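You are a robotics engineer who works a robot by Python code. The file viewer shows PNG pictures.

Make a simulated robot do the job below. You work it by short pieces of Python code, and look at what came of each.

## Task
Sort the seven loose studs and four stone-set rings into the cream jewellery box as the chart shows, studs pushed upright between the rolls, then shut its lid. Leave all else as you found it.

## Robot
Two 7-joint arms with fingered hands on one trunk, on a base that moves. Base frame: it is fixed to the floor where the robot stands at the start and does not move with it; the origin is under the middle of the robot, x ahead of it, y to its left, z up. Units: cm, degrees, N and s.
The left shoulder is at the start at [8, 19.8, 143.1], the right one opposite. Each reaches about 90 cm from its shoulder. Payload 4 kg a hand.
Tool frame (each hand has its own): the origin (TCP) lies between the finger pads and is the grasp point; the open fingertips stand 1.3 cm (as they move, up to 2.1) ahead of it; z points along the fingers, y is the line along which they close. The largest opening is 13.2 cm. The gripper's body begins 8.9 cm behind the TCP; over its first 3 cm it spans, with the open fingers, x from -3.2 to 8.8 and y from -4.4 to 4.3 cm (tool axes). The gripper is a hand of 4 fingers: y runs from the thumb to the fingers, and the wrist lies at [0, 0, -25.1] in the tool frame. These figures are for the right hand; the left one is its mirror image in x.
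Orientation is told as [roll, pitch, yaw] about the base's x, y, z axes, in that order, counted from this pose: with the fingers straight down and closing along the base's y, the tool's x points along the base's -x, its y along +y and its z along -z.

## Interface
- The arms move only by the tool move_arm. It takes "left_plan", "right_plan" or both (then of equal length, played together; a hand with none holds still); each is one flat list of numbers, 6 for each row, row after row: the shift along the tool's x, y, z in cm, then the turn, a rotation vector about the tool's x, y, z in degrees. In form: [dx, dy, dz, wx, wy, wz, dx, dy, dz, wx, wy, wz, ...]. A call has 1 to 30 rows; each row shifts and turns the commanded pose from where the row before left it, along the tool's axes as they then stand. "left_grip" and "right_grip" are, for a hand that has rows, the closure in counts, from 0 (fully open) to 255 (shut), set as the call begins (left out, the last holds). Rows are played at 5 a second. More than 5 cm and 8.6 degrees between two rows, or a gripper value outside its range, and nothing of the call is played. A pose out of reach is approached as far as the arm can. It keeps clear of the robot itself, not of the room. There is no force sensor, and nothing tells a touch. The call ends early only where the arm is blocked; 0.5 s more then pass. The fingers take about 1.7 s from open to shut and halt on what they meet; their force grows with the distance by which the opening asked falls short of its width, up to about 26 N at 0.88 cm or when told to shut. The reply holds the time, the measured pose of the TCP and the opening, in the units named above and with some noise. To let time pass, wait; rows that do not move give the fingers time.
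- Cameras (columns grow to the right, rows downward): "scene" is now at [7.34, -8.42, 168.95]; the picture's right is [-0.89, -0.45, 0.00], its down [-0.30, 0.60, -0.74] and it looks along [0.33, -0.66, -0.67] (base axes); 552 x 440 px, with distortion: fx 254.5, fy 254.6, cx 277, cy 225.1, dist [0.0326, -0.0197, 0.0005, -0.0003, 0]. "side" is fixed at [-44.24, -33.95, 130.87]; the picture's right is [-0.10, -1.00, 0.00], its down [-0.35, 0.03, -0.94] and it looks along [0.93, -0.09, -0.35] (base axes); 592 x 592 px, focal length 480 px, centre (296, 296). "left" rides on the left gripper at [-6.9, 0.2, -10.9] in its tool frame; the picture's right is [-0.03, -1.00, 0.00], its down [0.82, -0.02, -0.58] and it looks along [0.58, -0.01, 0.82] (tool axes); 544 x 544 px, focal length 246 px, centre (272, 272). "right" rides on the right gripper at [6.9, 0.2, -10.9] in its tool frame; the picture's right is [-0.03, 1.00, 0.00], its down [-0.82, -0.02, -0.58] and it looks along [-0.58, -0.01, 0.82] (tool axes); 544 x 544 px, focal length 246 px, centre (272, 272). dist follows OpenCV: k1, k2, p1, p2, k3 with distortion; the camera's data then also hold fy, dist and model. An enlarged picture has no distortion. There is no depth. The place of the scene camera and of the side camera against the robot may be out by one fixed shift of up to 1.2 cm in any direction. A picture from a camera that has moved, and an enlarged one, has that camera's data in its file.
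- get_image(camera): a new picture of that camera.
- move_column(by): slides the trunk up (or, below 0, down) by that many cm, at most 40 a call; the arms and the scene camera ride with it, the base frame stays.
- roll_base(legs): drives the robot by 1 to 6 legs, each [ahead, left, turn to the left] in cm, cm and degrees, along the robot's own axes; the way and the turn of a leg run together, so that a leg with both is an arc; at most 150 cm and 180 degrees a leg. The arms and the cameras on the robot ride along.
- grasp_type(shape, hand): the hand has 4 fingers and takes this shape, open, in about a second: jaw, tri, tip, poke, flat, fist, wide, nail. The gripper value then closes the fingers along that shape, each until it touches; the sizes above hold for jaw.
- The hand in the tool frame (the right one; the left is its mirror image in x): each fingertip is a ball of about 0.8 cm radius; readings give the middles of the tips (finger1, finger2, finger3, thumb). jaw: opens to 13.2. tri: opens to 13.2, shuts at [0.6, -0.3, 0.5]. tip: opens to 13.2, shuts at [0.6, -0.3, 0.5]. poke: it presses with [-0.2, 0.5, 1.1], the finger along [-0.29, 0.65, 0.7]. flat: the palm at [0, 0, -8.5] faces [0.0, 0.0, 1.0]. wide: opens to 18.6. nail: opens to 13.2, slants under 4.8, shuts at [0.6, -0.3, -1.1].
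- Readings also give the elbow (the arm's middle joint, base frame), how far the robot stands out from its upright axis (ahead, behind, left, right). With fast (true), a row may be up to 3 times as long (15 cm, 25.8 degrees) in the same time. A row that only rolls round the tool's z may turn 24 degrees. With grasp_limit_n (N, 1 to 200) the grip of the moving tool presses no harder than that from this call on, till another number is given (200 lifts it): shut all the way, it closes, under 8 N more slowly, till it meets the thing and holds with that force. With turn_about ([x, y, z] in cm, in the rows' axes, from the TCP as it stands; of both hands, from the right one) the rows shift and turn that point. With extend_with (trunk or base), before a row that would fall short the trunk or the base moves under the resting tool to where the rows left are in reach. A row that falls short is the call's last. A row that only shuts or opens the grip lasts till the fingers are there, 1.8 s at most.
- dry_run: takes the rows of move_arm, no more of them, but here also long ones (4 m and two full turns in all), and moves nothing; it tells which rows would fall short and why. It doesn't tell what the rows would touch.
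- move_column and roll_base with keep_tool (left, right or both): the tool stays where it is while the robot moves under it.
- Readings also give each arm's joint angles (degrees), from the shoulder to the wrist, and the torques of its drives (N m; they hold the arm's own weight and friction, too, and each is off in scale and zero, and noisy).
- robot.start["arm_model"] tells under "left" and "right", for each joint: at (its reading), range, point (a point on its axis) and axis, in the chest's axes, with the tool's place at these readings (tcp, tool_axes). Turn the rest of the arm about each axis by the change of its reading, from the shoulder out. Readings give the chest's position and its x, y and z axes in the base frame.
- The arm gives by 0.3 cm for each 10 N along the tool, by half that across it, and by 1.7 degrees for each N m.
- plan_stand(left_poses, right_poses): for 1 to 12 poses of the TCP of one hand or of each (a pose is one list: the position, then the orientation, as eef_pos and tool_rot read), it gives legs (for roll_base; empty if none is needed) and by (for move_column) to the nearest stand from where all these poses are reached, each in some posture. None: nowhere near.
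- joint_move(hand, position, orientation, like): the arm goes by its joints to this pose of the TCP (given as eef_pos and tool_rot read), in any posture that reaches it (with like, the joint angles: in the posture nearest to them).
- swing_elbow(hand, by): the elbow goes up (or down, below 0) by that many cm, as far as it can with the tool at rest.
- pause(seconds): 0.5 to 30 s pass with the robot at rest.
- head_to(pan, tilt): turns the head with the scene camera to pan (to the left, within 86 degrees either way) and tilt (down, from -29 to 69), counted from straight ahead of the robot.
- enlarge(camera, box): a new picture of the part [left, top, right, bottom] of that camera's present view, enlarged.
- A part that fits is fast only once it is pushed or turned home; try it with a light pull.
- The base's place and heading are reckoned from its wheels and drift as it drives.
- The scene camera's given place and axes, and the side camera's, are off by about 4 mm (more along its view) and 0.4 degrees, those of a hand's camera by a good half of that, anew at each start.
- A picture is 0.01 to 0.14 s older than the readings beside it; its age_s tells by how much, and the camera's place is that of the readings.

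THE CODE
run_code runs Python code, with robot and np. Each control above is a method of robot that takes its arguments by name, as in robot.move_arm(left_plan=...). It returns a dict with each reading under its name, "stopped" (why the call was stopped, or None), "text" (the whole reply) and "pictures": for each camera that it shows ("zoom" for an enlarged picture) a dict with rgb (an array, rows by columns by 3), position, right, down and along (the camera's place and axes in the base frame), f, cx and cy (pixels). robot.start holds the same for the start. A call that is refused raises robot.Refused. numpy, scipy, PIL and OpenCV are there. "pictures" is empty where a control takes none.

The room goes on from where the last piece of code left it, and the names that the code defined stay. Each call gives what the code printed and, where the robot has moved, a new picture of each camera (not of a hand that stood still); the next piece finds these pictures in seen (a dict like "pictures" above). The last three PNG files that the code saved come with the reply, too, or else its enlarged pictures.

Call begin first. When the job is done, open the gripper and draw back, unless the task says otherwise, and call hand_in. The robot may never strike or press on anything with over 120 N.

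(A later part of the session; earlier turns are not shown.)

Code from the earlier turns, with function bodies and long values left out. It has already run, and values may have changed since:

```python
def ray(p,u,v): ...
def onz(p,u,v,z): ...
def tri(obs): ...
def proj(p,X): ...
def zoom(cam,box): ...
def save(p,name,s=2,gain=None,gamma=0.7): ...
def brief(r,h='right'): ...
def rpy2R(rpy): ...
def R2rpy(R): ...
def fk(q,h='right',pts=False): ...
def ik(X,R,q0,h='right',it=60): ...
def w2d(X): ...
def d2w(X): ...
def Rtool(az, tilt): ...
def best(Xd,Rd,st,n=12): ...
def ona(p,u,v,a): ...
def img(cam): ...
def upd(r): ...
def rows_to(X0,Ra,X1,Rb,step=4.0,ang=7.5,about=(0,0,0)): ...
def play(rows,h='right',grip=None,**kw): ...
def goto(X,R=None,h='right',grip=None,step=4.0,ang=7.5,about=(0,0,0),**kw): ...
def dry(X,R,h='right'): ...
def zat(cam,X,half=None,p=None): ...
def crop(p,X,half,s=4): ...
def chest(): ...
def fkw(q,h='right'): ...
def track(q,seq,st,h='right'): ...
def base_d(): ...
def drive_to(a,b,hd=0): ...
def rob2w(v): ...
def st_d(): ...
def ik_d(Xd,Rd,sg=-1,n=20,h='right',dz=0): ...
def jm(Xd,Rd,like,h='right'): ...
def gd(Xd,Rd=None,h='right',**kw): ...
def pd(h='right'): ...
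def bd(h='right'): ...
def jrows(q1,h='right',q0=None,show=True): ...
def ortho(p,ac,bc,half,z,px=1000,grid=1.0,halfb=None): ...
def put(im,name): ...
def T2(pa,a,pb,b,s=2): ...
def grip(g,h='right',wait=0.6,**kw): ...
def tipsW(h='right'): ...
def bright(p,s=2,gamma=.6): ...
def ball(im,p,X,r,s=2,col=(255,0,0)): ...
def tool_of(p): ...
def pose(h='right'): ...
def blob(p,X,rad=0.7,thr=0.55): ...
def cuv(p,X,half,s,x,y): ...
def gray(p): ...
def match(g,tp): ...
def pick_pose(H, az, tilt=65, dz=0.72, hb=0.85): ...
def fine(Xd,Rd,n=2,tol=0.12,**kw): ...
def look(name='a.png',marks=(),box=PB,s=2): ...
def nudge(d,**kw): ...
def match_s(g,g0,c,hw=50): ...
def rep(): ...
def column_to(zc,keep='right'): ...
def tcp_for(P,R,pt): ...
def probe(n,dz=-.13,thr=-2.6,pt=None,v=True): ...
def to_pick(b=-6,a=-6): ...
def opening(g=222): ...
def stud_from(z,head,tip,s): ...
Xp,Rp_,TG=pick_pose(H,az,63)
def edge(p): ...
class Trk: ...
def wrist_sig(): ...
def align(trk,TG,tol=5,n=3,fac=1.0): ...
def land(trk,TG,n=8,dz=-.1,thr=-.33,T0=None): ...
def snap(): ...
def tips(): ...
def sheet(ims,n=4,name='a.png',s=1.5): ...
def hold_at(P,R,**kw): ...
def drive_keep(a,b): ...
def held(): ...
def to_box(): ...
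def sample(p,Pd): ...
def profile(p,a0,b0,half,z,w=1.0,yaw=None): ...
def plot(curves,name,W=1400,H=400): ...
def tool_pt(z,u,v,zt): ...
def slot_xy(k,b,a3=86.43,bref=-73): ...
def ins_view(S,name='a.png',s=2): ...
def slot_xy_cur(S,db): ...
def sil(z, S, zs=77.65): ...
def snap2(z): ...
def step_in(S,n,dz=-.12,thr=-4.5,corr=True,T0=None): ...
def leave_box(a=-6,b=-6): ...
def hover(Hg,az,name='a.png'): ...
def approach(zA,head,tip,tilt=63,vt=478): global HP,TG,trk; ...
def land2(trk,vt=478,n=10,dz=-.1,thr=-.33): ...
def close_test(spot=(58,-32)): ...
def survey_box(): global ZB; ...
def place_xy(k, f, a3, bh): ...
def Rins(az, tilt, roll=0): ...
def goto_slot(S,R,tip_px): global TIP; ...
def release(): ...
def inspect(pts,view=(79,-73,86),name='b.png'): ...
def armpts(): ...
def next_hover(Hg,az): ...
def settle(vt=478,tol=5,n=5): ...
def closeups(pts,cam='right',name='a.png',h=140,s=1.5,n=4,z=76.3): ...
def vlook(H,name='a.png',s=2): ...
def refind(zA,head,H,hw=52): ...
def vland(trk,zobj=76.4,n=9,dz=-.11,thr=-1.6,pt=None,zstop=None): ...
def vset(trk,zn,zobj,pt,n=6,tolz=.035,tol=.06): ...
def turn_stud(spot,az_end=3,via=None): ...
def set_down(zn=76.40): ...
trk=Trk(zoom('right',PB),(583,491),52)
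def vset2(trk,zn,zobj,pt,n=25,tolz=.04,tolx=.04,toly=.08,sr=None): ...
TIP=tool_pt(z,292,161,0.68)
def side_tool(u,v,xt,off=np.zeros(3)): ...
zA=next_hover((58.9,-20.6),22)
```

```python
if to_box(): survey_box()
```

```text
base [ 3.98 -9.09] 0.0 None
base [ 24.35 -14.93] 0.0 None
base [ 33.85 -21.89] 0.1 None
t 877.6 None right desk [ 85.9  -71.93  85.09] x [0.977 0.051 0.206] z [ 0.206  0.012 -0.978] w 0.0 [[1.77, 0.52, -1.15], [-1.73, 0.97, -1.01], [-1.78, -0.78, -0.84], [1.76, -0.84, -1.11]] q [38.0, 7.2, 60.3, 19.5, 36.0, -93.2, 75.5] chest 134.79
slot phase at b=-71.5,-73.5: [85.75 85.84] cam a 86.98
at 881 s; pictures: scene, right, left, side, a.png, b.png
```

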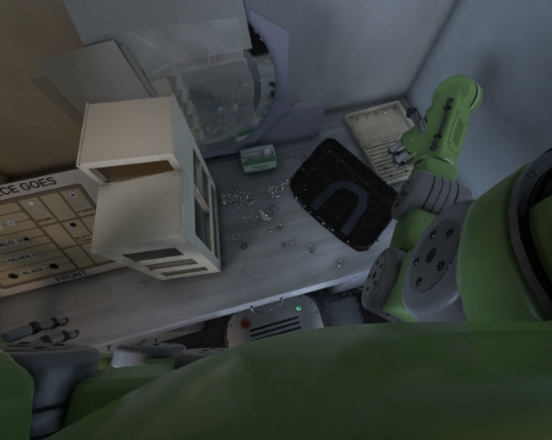

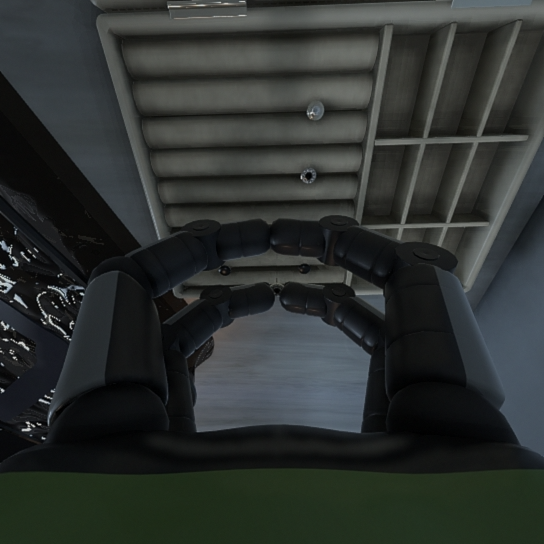

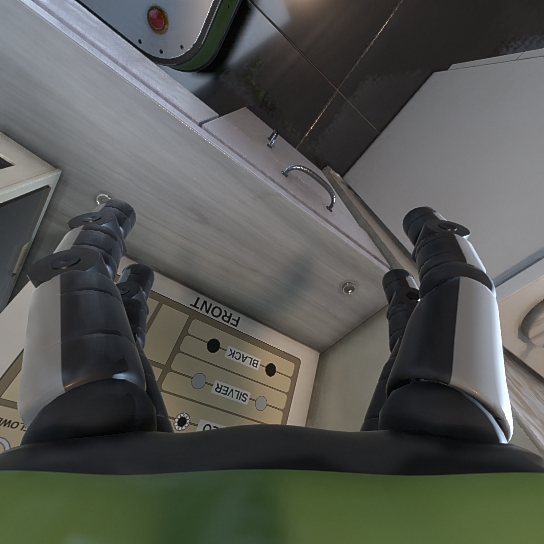

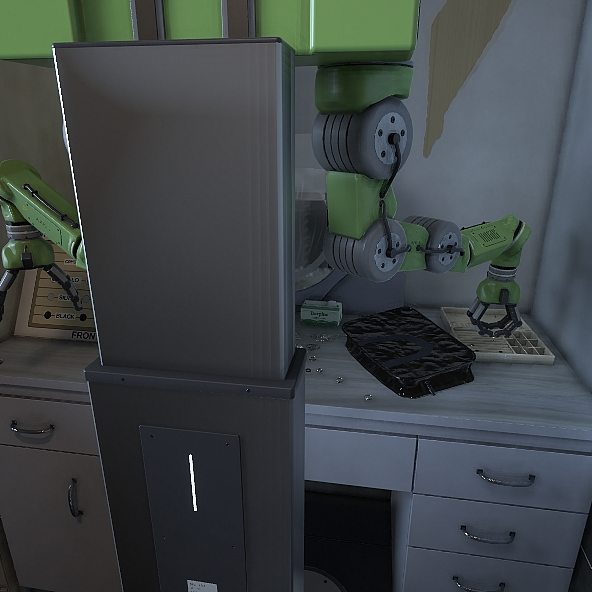

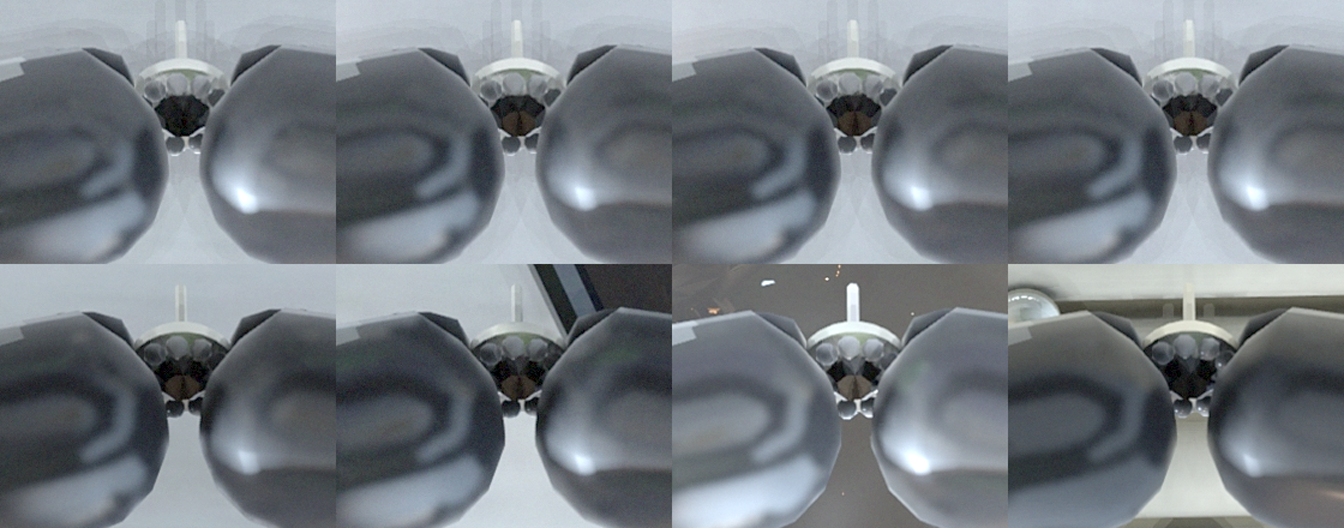

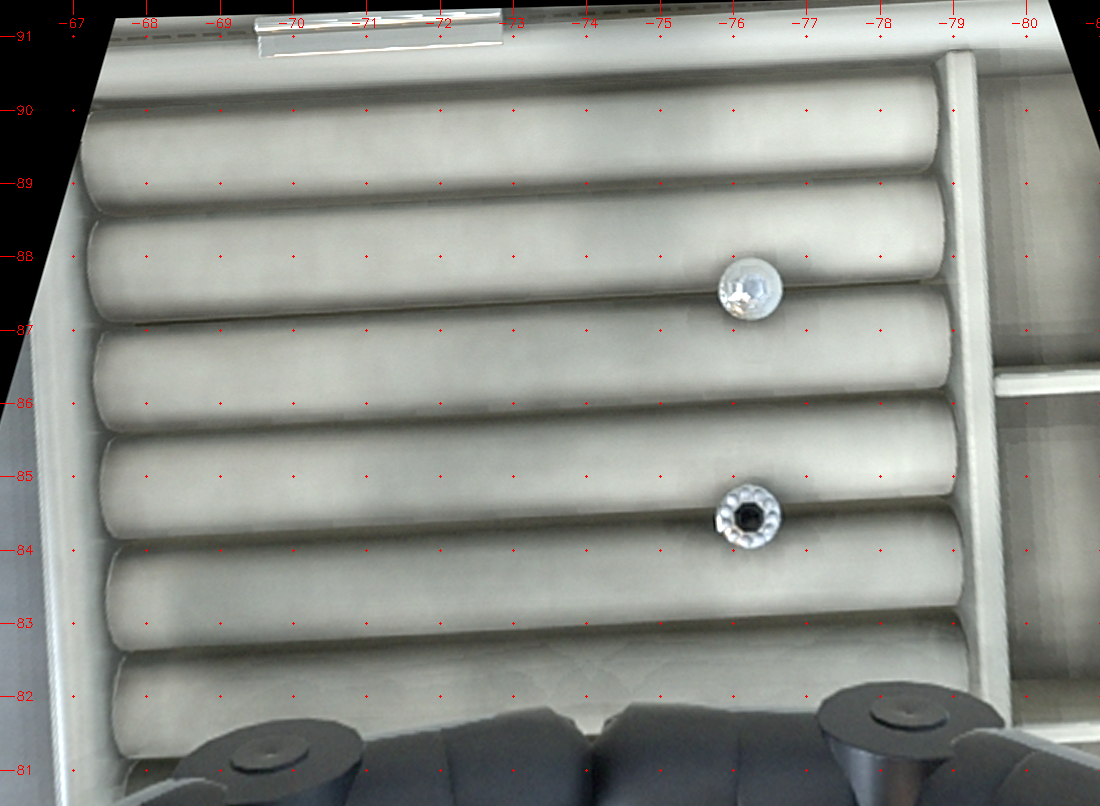

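```python
S=place_xy(4,0.245,85.82,-76.2);print(S)
goto_slot(S,Rins(3.3,2,2),(300.5,158.5))
T0=step_in(S,8)
```

```text
[ 84.13720078 -70.29795   ]
TIP [-1.72  0.24  0.68] left finger dz at 3cm 0.1
t 883.7 None right desk [ 85.68 -69.96  79.16] x [0.998 0.058 0.033] z [ 0.031  0.038 -0.999] w 0.0 [[1.77, 0.52, -1.15], [-1.73, 0.97, -1.01], [-1.78, -0.78, -0.84], [1.76, -0.84, -1.11]] q [34.1, 16.5, 53.8, 15.6, 35.2, -103.2, 84.3] chest 128.48
0 tip [ 84.13 -70.28  78.15] err 0.17 [0.16 0.16] dT [-1.07  0.51  0.14 -0.01  0.  ] -0.4
1 tip [ 84.33 -70.44  77.98] err -0.04 [0.15 0.15] dT [ 0.23  0.05 -0.14 -0.01  0.04] 0.1
2 tip [ 84.32 -70.45  78.01] err -0.19 [-0.02 -0.01] dT [-0.64  0.25  0.19  0.08 -0.1 ] -0.2
3 tip [ 84.09 -70.29  77.69] err 0.1 [0.05 0.05] dT [ 0.24  0.34  0.47  0.06 -0.04] 1.0
4 tip [ 84.1  -70.3   77.69] err 0.09 [0.05 0.06] dT [ 0.3  -0.24  0.05  0.06 -0.11] 0.1
5 tip [ 84.23 -70.44  77.62] err 0.01 [0.09 0.1 ] dT [ 0.08 -0.19 -0.14  0.02 -0.03] -0.2
6 tip [ 84.25 -70.35  77.35] err 0.1 [0.21 0.22] dT [ 0.29  0.06 -0.19 -0.05  0.01] 0.2
7 tip [ 84.21 -70.38  77.24] err 0.11 [0.18 0.19] dT [ 0.63 -0.17 -0.19  0.02 -0.07] 0.3
at 887 s; pictures: scene, right, side, a.png
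```

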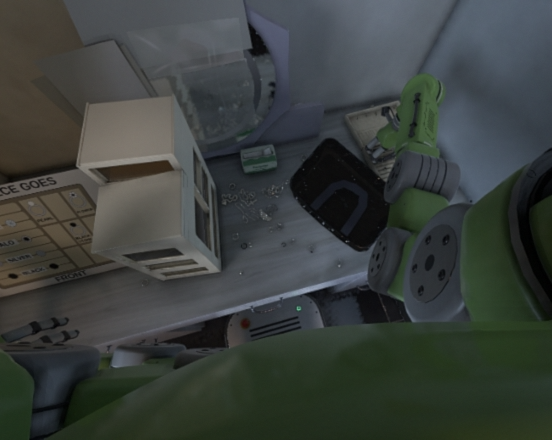

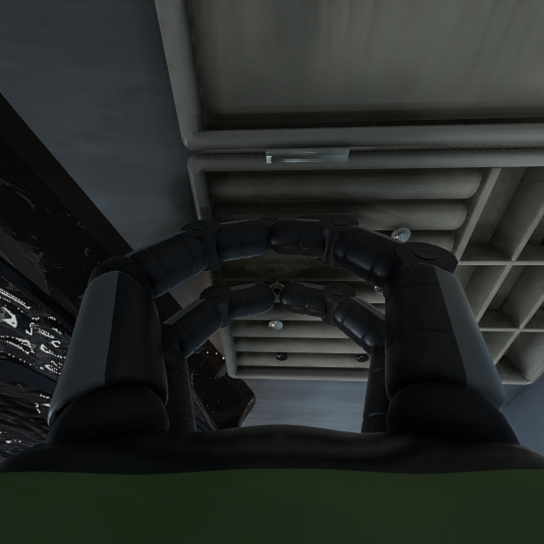

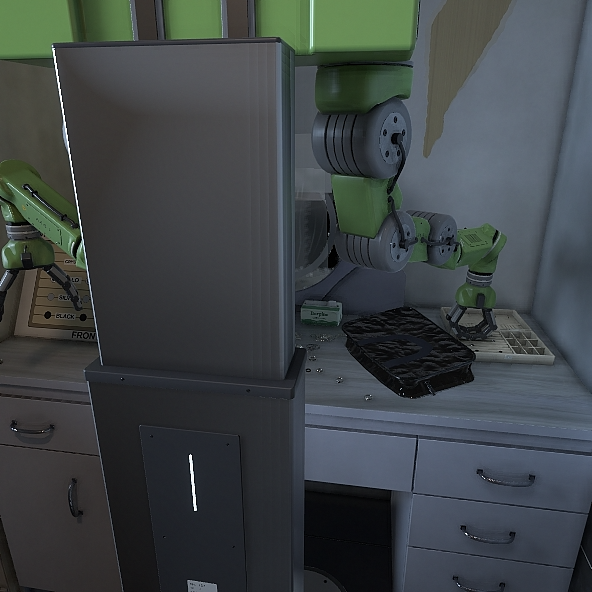

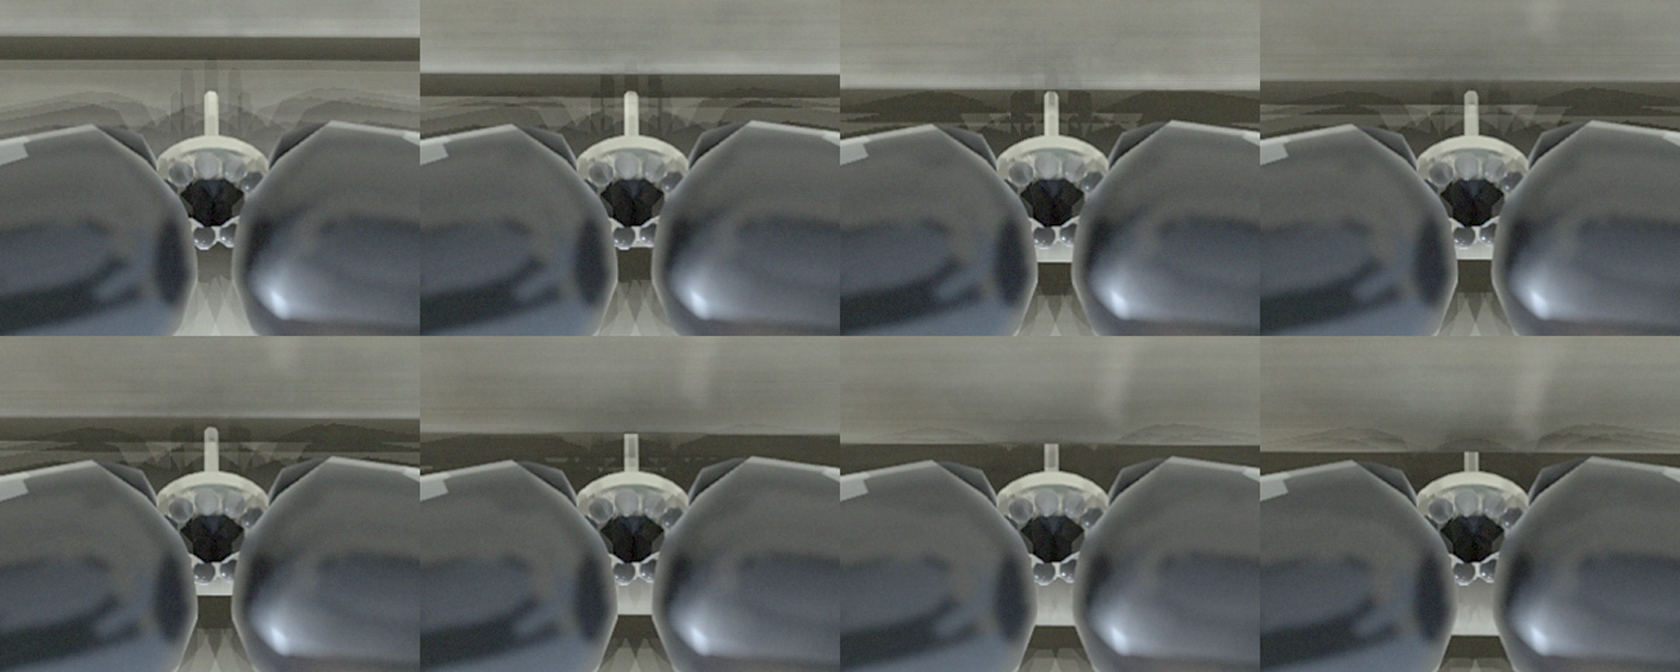

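```python
T0=step_in(S,7,dz=-.11,T0=T0,thr=-3.5)
import shutil;shutil.copy('a.png','c.png')
X,R=pd()
if (X+R@TIP)[2]<77.2:
    ims=release();sheet(ims,3,s=1.4)
    inspect([(84.2,-70.35),(84.45,-76.2)],view=(82,-73.5,88))
```

```text
0 tip [ 84.14 -70.36  77.3 ] err 0.01 [0. 0.] dT [ 0.12 -1.   -0.31 -0.07 -0.09] -1.2
1 tip [ 84.15 -70.31  77.27] err 0.12 [0.25 0.01] dT [-1.01 -0.99  0.14  0.08 -0.06] -1.9
2 tip [ 84.19 -70.37  77.23] err 0.11 [0.29 0.02] dT [-0.61 -1.19 -0.28 -0.05 -0.11] -2.1
3 tip [ 84.2  -70.38  77.2 ] err 0.12 [0.31 0.05] dT [-0.91 -2.26 -0.69 -0.24  0.14] -3.9
at 889 s; pictures: scene, side, a.png, c.png
```

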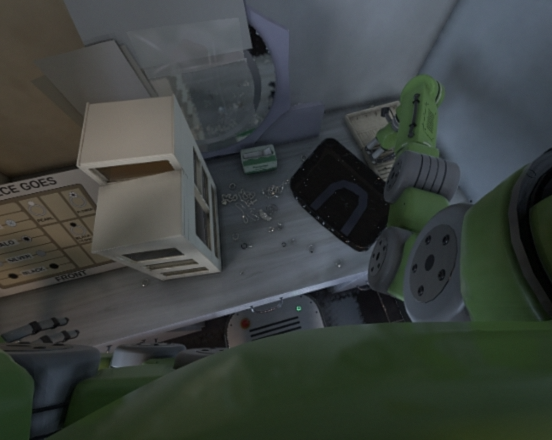

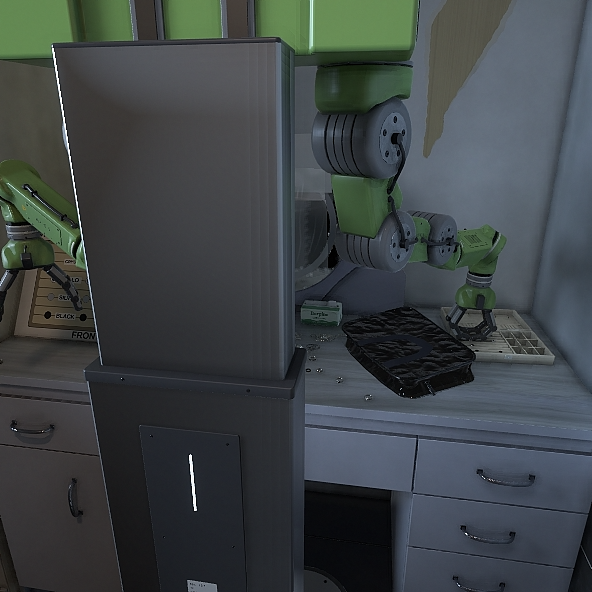

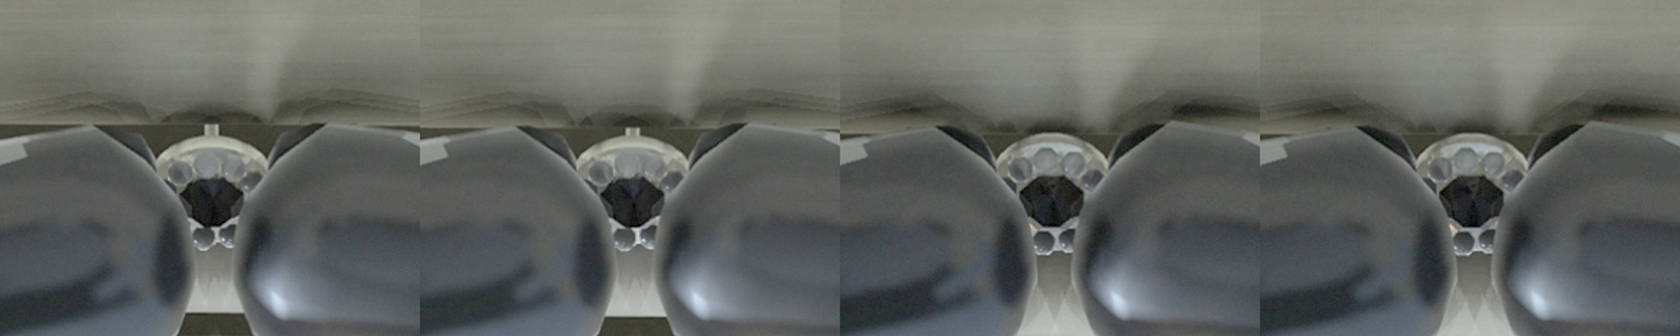

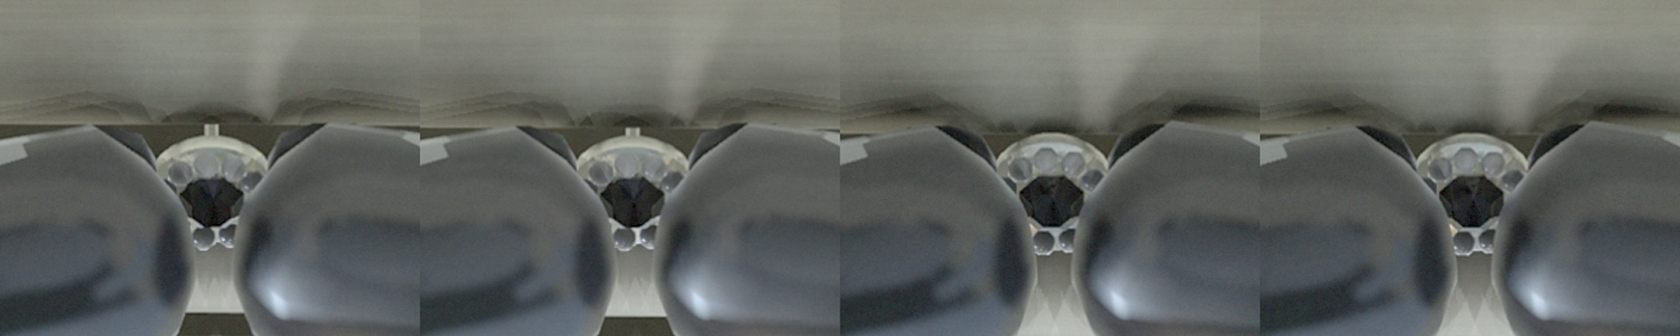

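```python
ims=release();sheet(ims,3,s=1.4)
inspect([(84.2,-70.35),(84.45,-76.2)],view=(82,-73.5,88))
```

```text
view from [ 1.  -8.9]
view from [0.3 5.7]
at 896 s; pictures: scene, right, side, a.png, b.png
```

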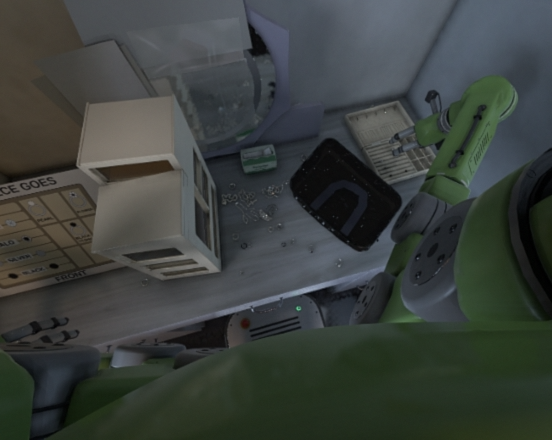

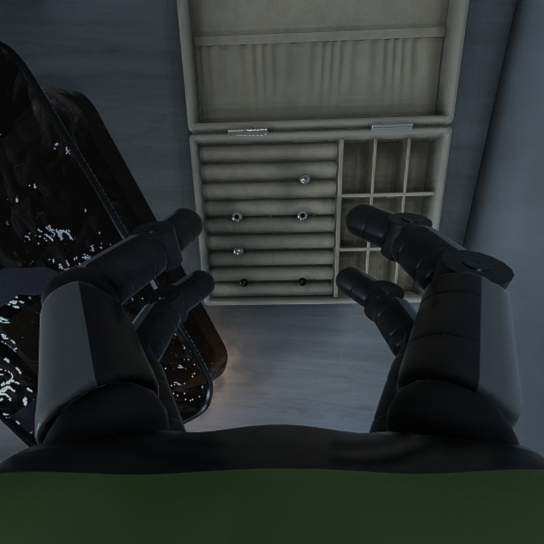

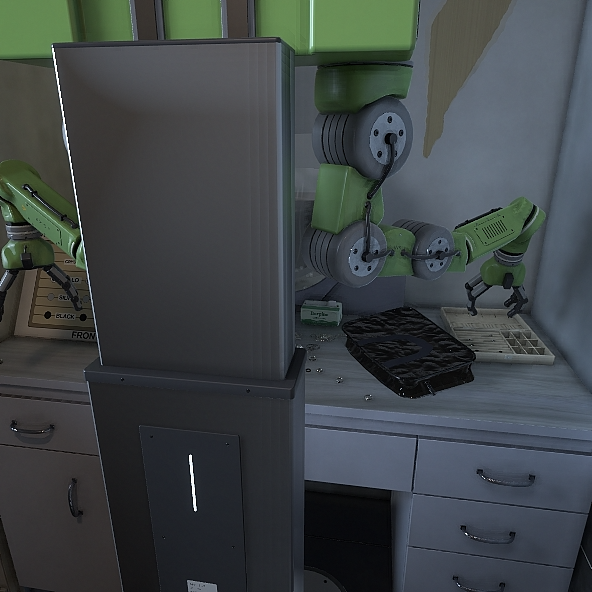

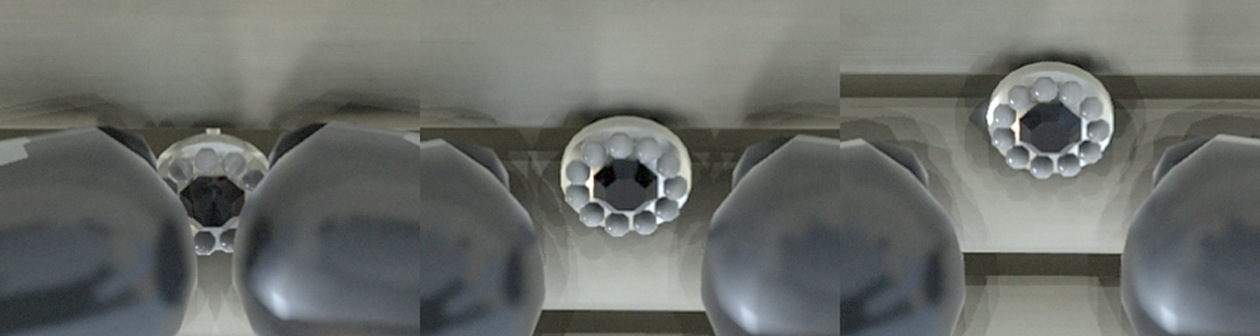

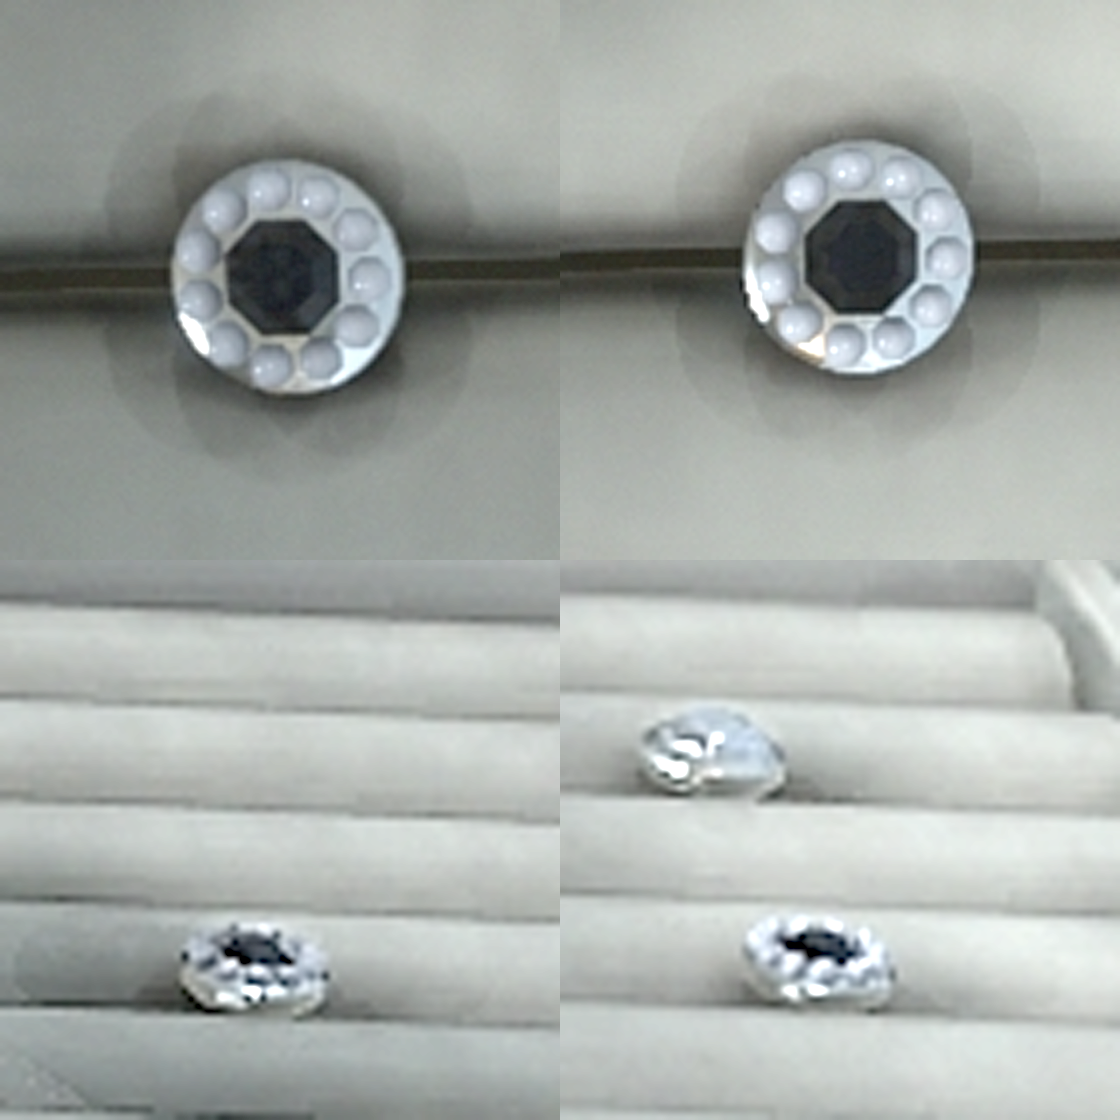

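```python
zA=next_hover((60.3,-17.15),27)
```

```text
base [ 23.98 -15.08] -0.4 None
base [-5.28 -5.34] -0.2 None
t 916.3 None right desk [ 59.09 -17.36  82.42] x [0.404 0.204 0.892] z [ 0.795  0.405 -0.453] w 1.62 [[1.8, 1.56, -1.13], [-1.85, 1.65, -1.15], [-1.72, -1.67, -1.13], [1.79, -1.69, -1.14]] q [2.7, -21.9, 55.6, 59.2, 55.2, -48.4, 53.6] chest 123.26
at 916 s; pictures: scene, right, left, side, a.png
```

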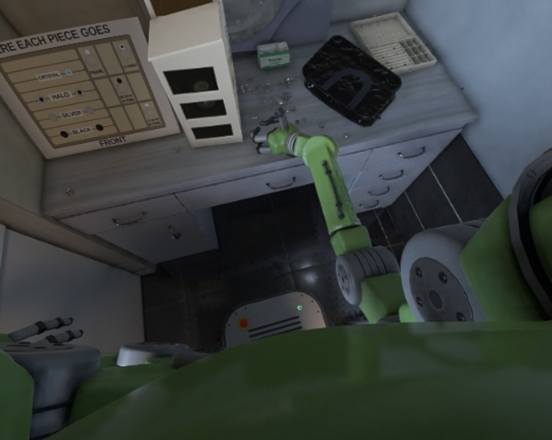

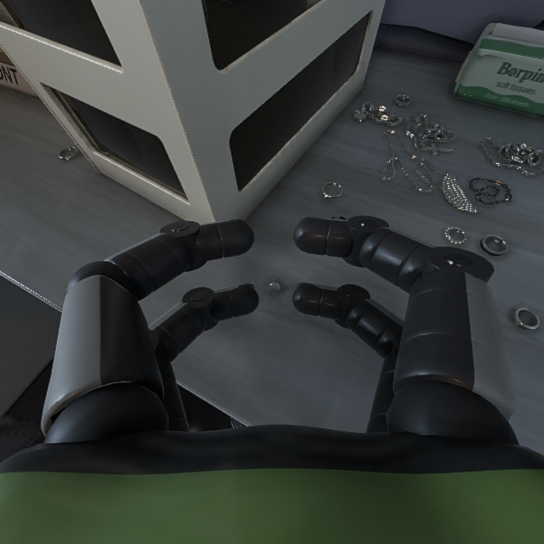

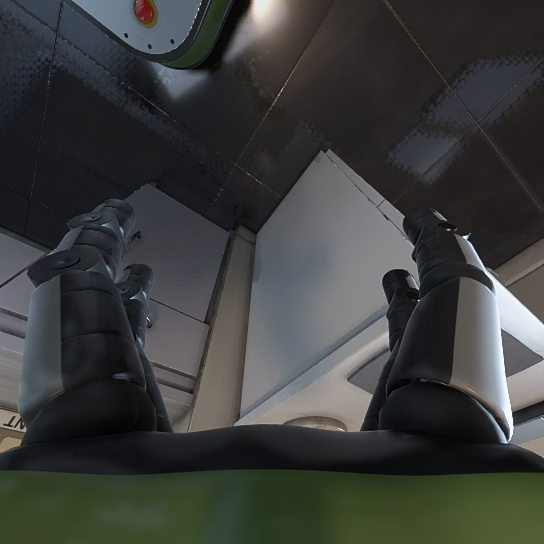

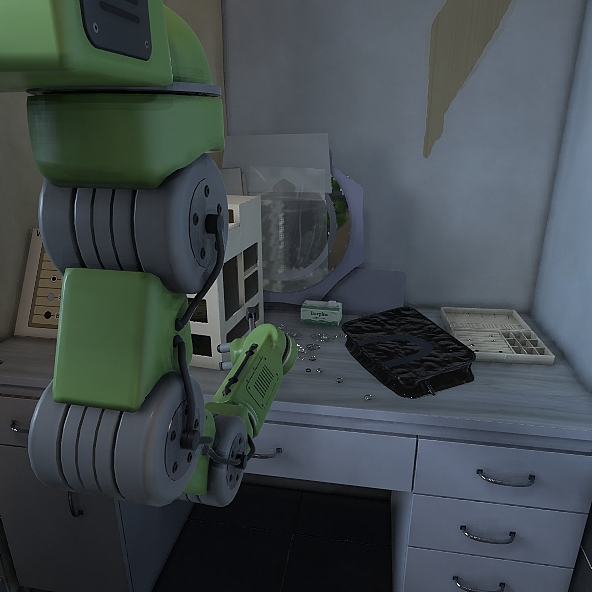

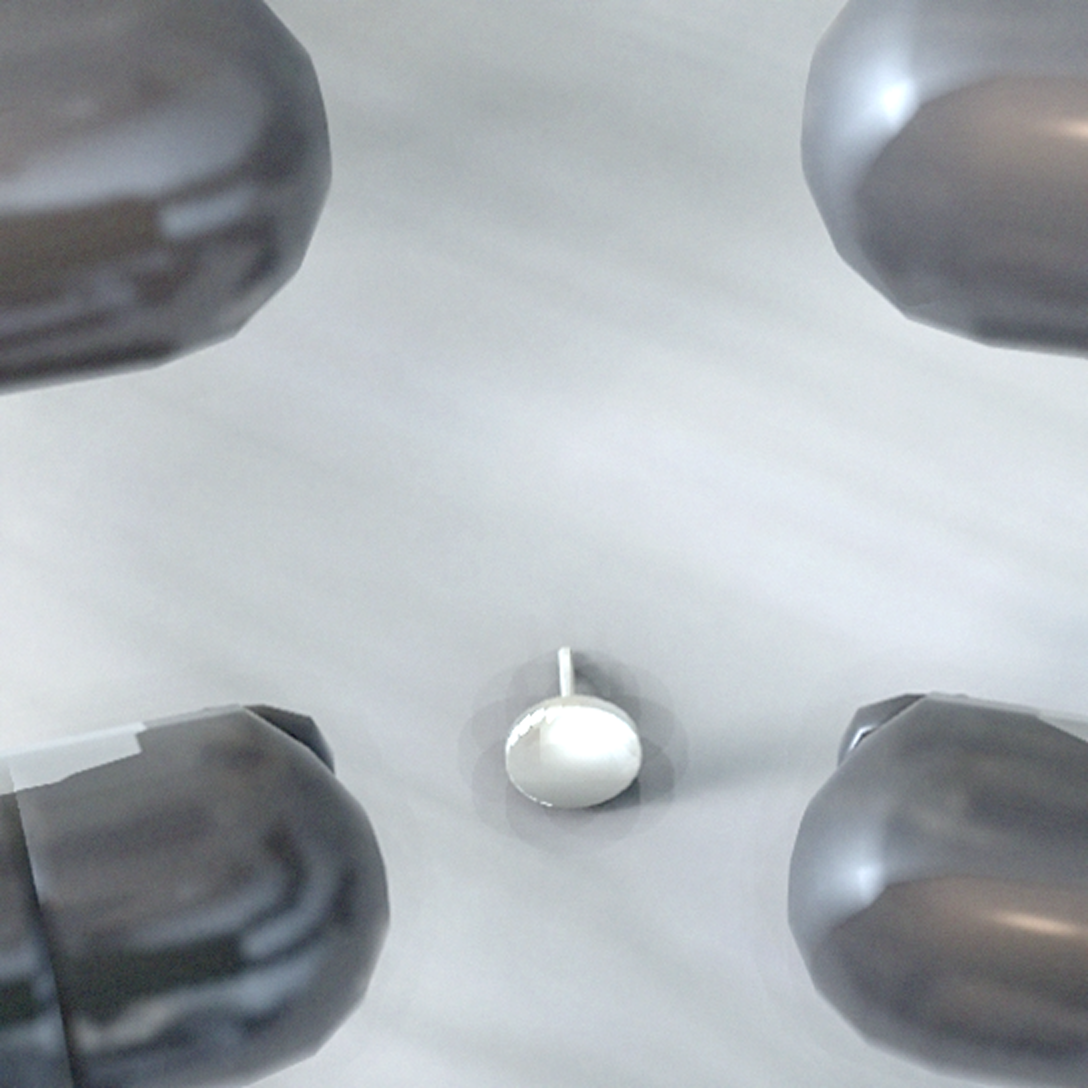

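```python
approach(zA,(573,751),(564,650));print(land2(trk));z,im=look(marks=[TG],s=1.5)
```

```text
head [ 60.14 -16.89  76.4 ] az 30.2 len 0.95
found [612. 552.] 0.87 expected 596 526
[ 59.65 -17.26  77.31] [592. 521.] 1.004 0.99 [ 0.22 -0.13  0.5   0.    0.  ]
[ 59.72 -17.18  77.15] [601. 506.] 1.016 0.98 [ 0.43  0.29  0.15 -0.05 -0.02]
[ 59.6  -17.21  77.1 ] [596. 509.] 1.024 0.98 [ 0.28  0.03 -0.38  0.    0.12]
[ 59.53 -17.39  76.95] [593. 491.] 1.032 0.97 [ 0.2  -0.44 -0.48 -0.01  0.13]
[ 59.76 -17.48  77.04] [570. 505.] 1.028 0.97 [-0.13 -0.42  0.11 -0.03 -0.02]
[ 59.36 -17.29  76.89] [594. 477.] 1.04 0.96 [-0.59  0.24  0.25 -0.03  0.23]
[ 59.66 -17.37  76.8 ] [598. 490.] 1.044 0.96 [-1.23 -2.15 -0.88 -0.33 -0.26]
True
at 923 s; pictures: scene, right, side, a.png
```

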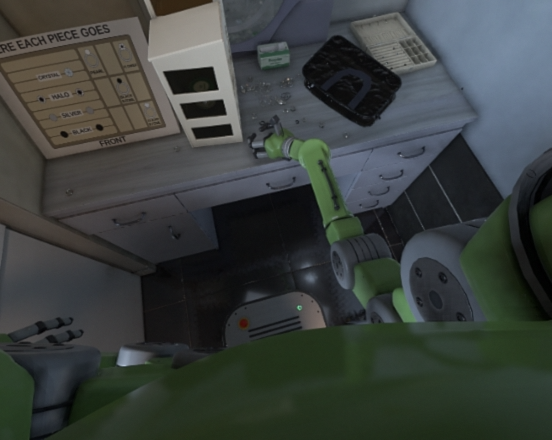

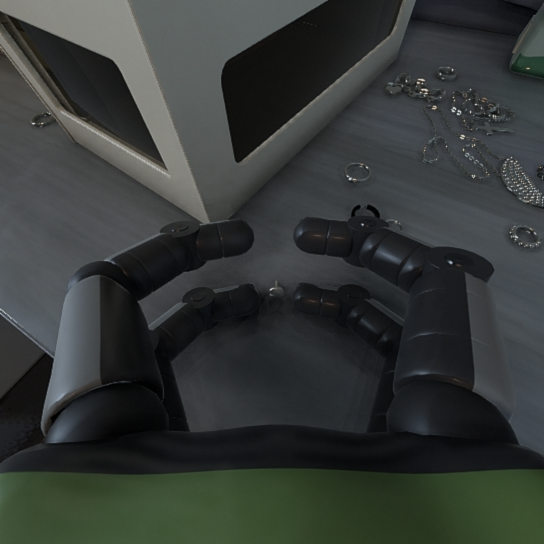

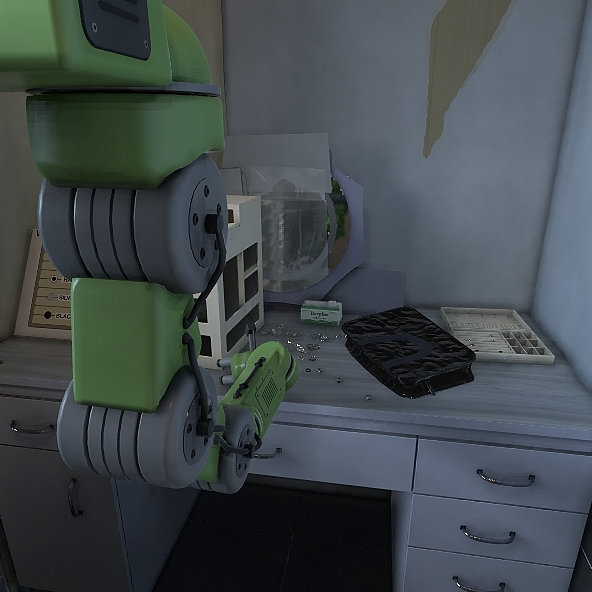

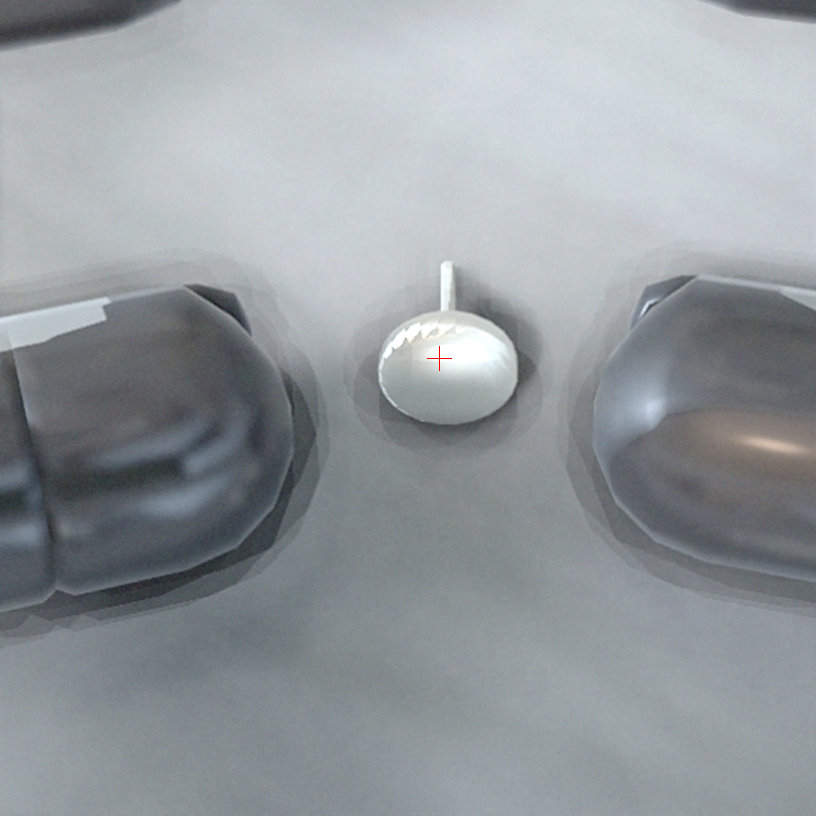

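```python
if settle(481,tol=6,n=5):
    z,im=look('b.png',marks=[TG],s=1.2)
    close_test((57.5,-32))
```

```text
settle [598. 490.] 1.044 76.8 [ 8.13 12.56  3.88  0.41  0.23]
 settle [598. 486.] 1.044 76.8 [ 7.19 12.61  4.07  0.44  0.04]
[[1.86, 0.46, -1.16], [-1.83, 0.96, -1.01], [-1.77, -0.88, -1.04], [1.81, -0.84, -1.09]]
[[1.86, 0.46, -1.16], [-1.83, 0.96, -1.01], [-1.77, -0.88, -1.04], [1.81, -0.84, -1.09]] True
at 939 s; pictures: scene, right, side, b.png, a.png
```

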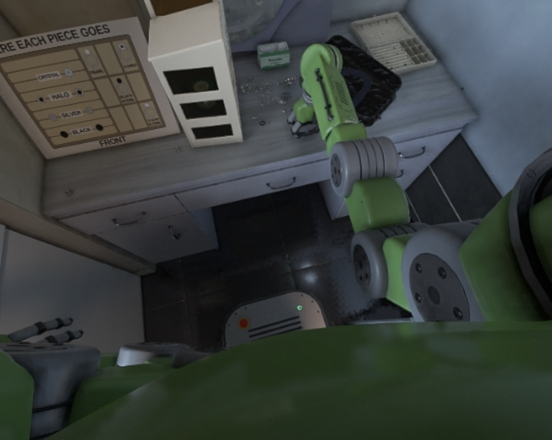

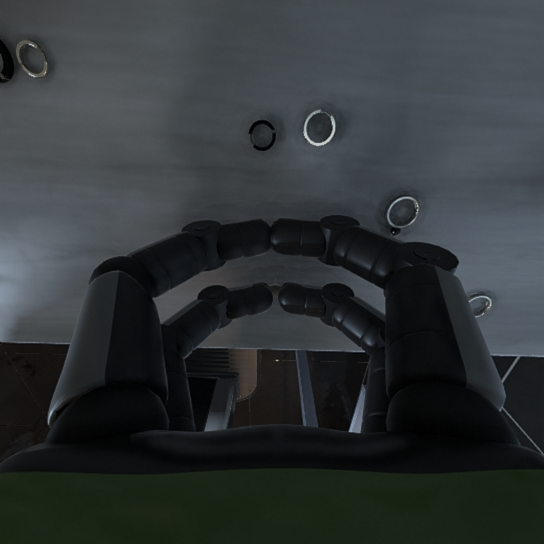

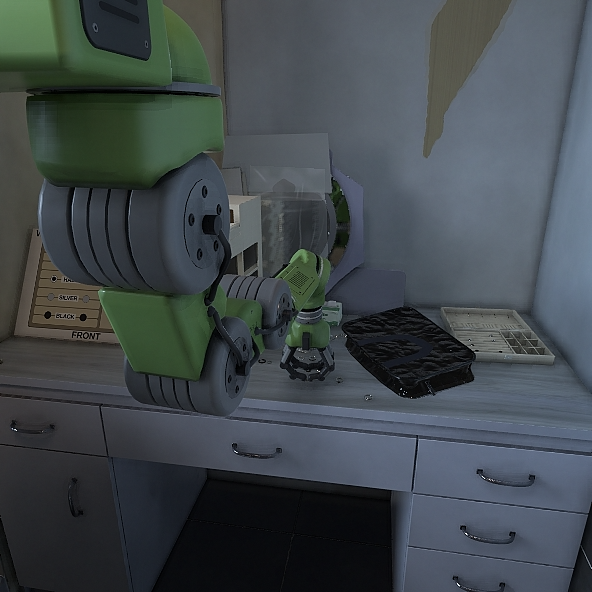

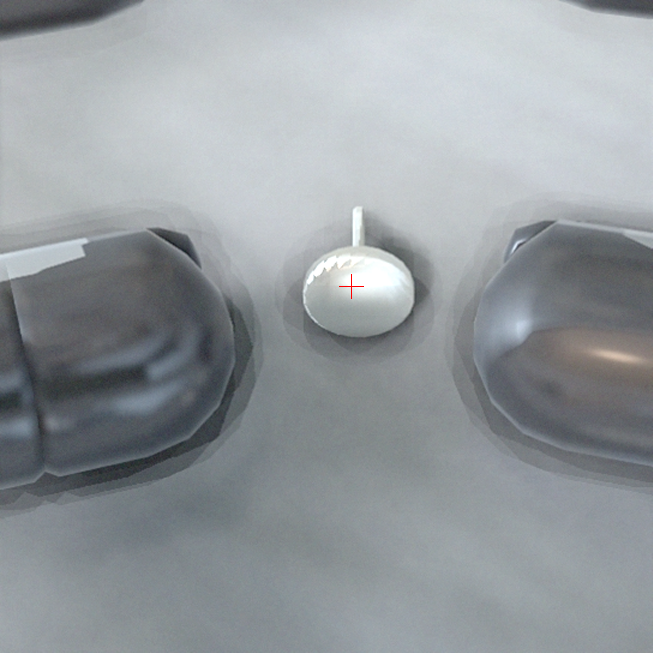

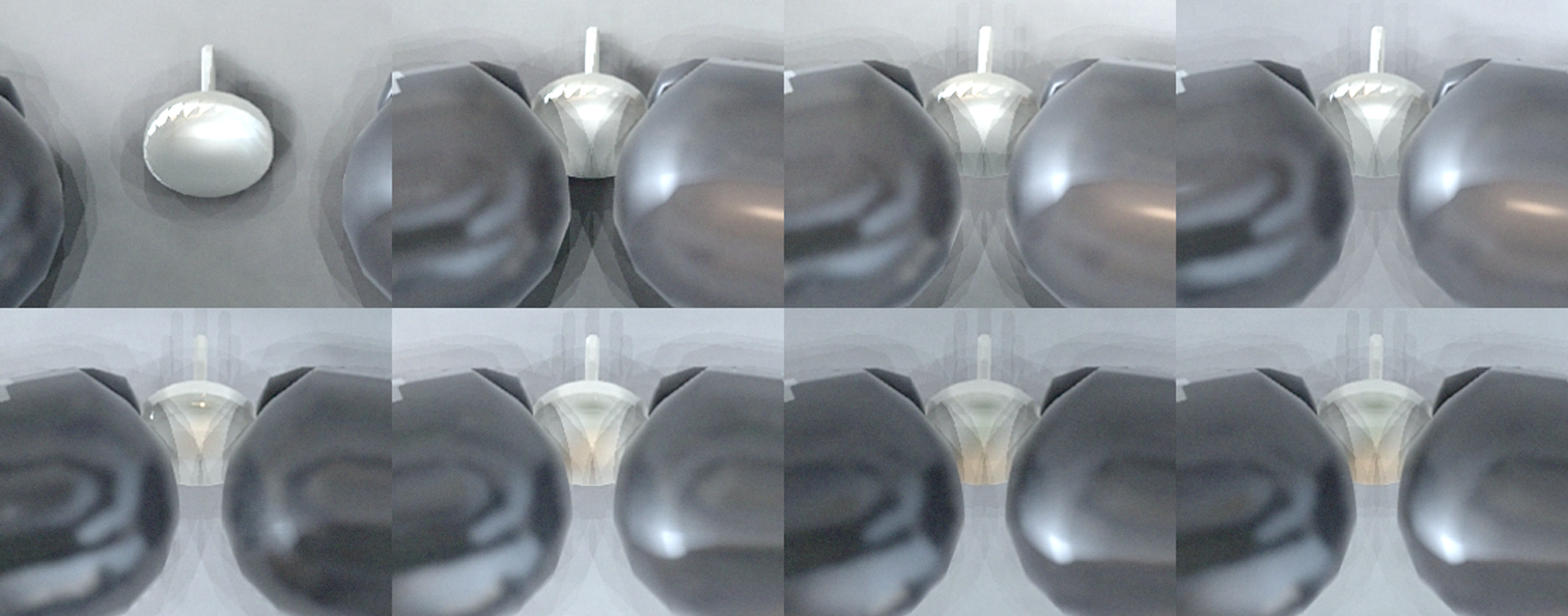

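```python
if to_box(): survey_box()
```

```text
base [ 3.46 -9.66] -0.3 None
base [ 24.6  -15.21] -0.2 None
base [ 33.89 -21.97] -0.2 None
t 956.9 None right desk [ 85.96 -71.71  85.12] x [0.977 0.051 0.208] z [ 0.208  0.012 -0.978] w 0.02 [[1.86, 0.46, -1.16], [-1.83, 0.96, -1.01], [-1.77, -0.88, -1.04], [1.81, -0.84, -1.09]] q [37.3, 7.8, 60.2, 18.4, 35.7, -92.3, 75.7] chest 134.95
slot phase at b=-71.5,-73.5: [85.72 85.82] cam a 87.14
at 960 s; pictures: scene, right, left, side, a.png, b.png
```

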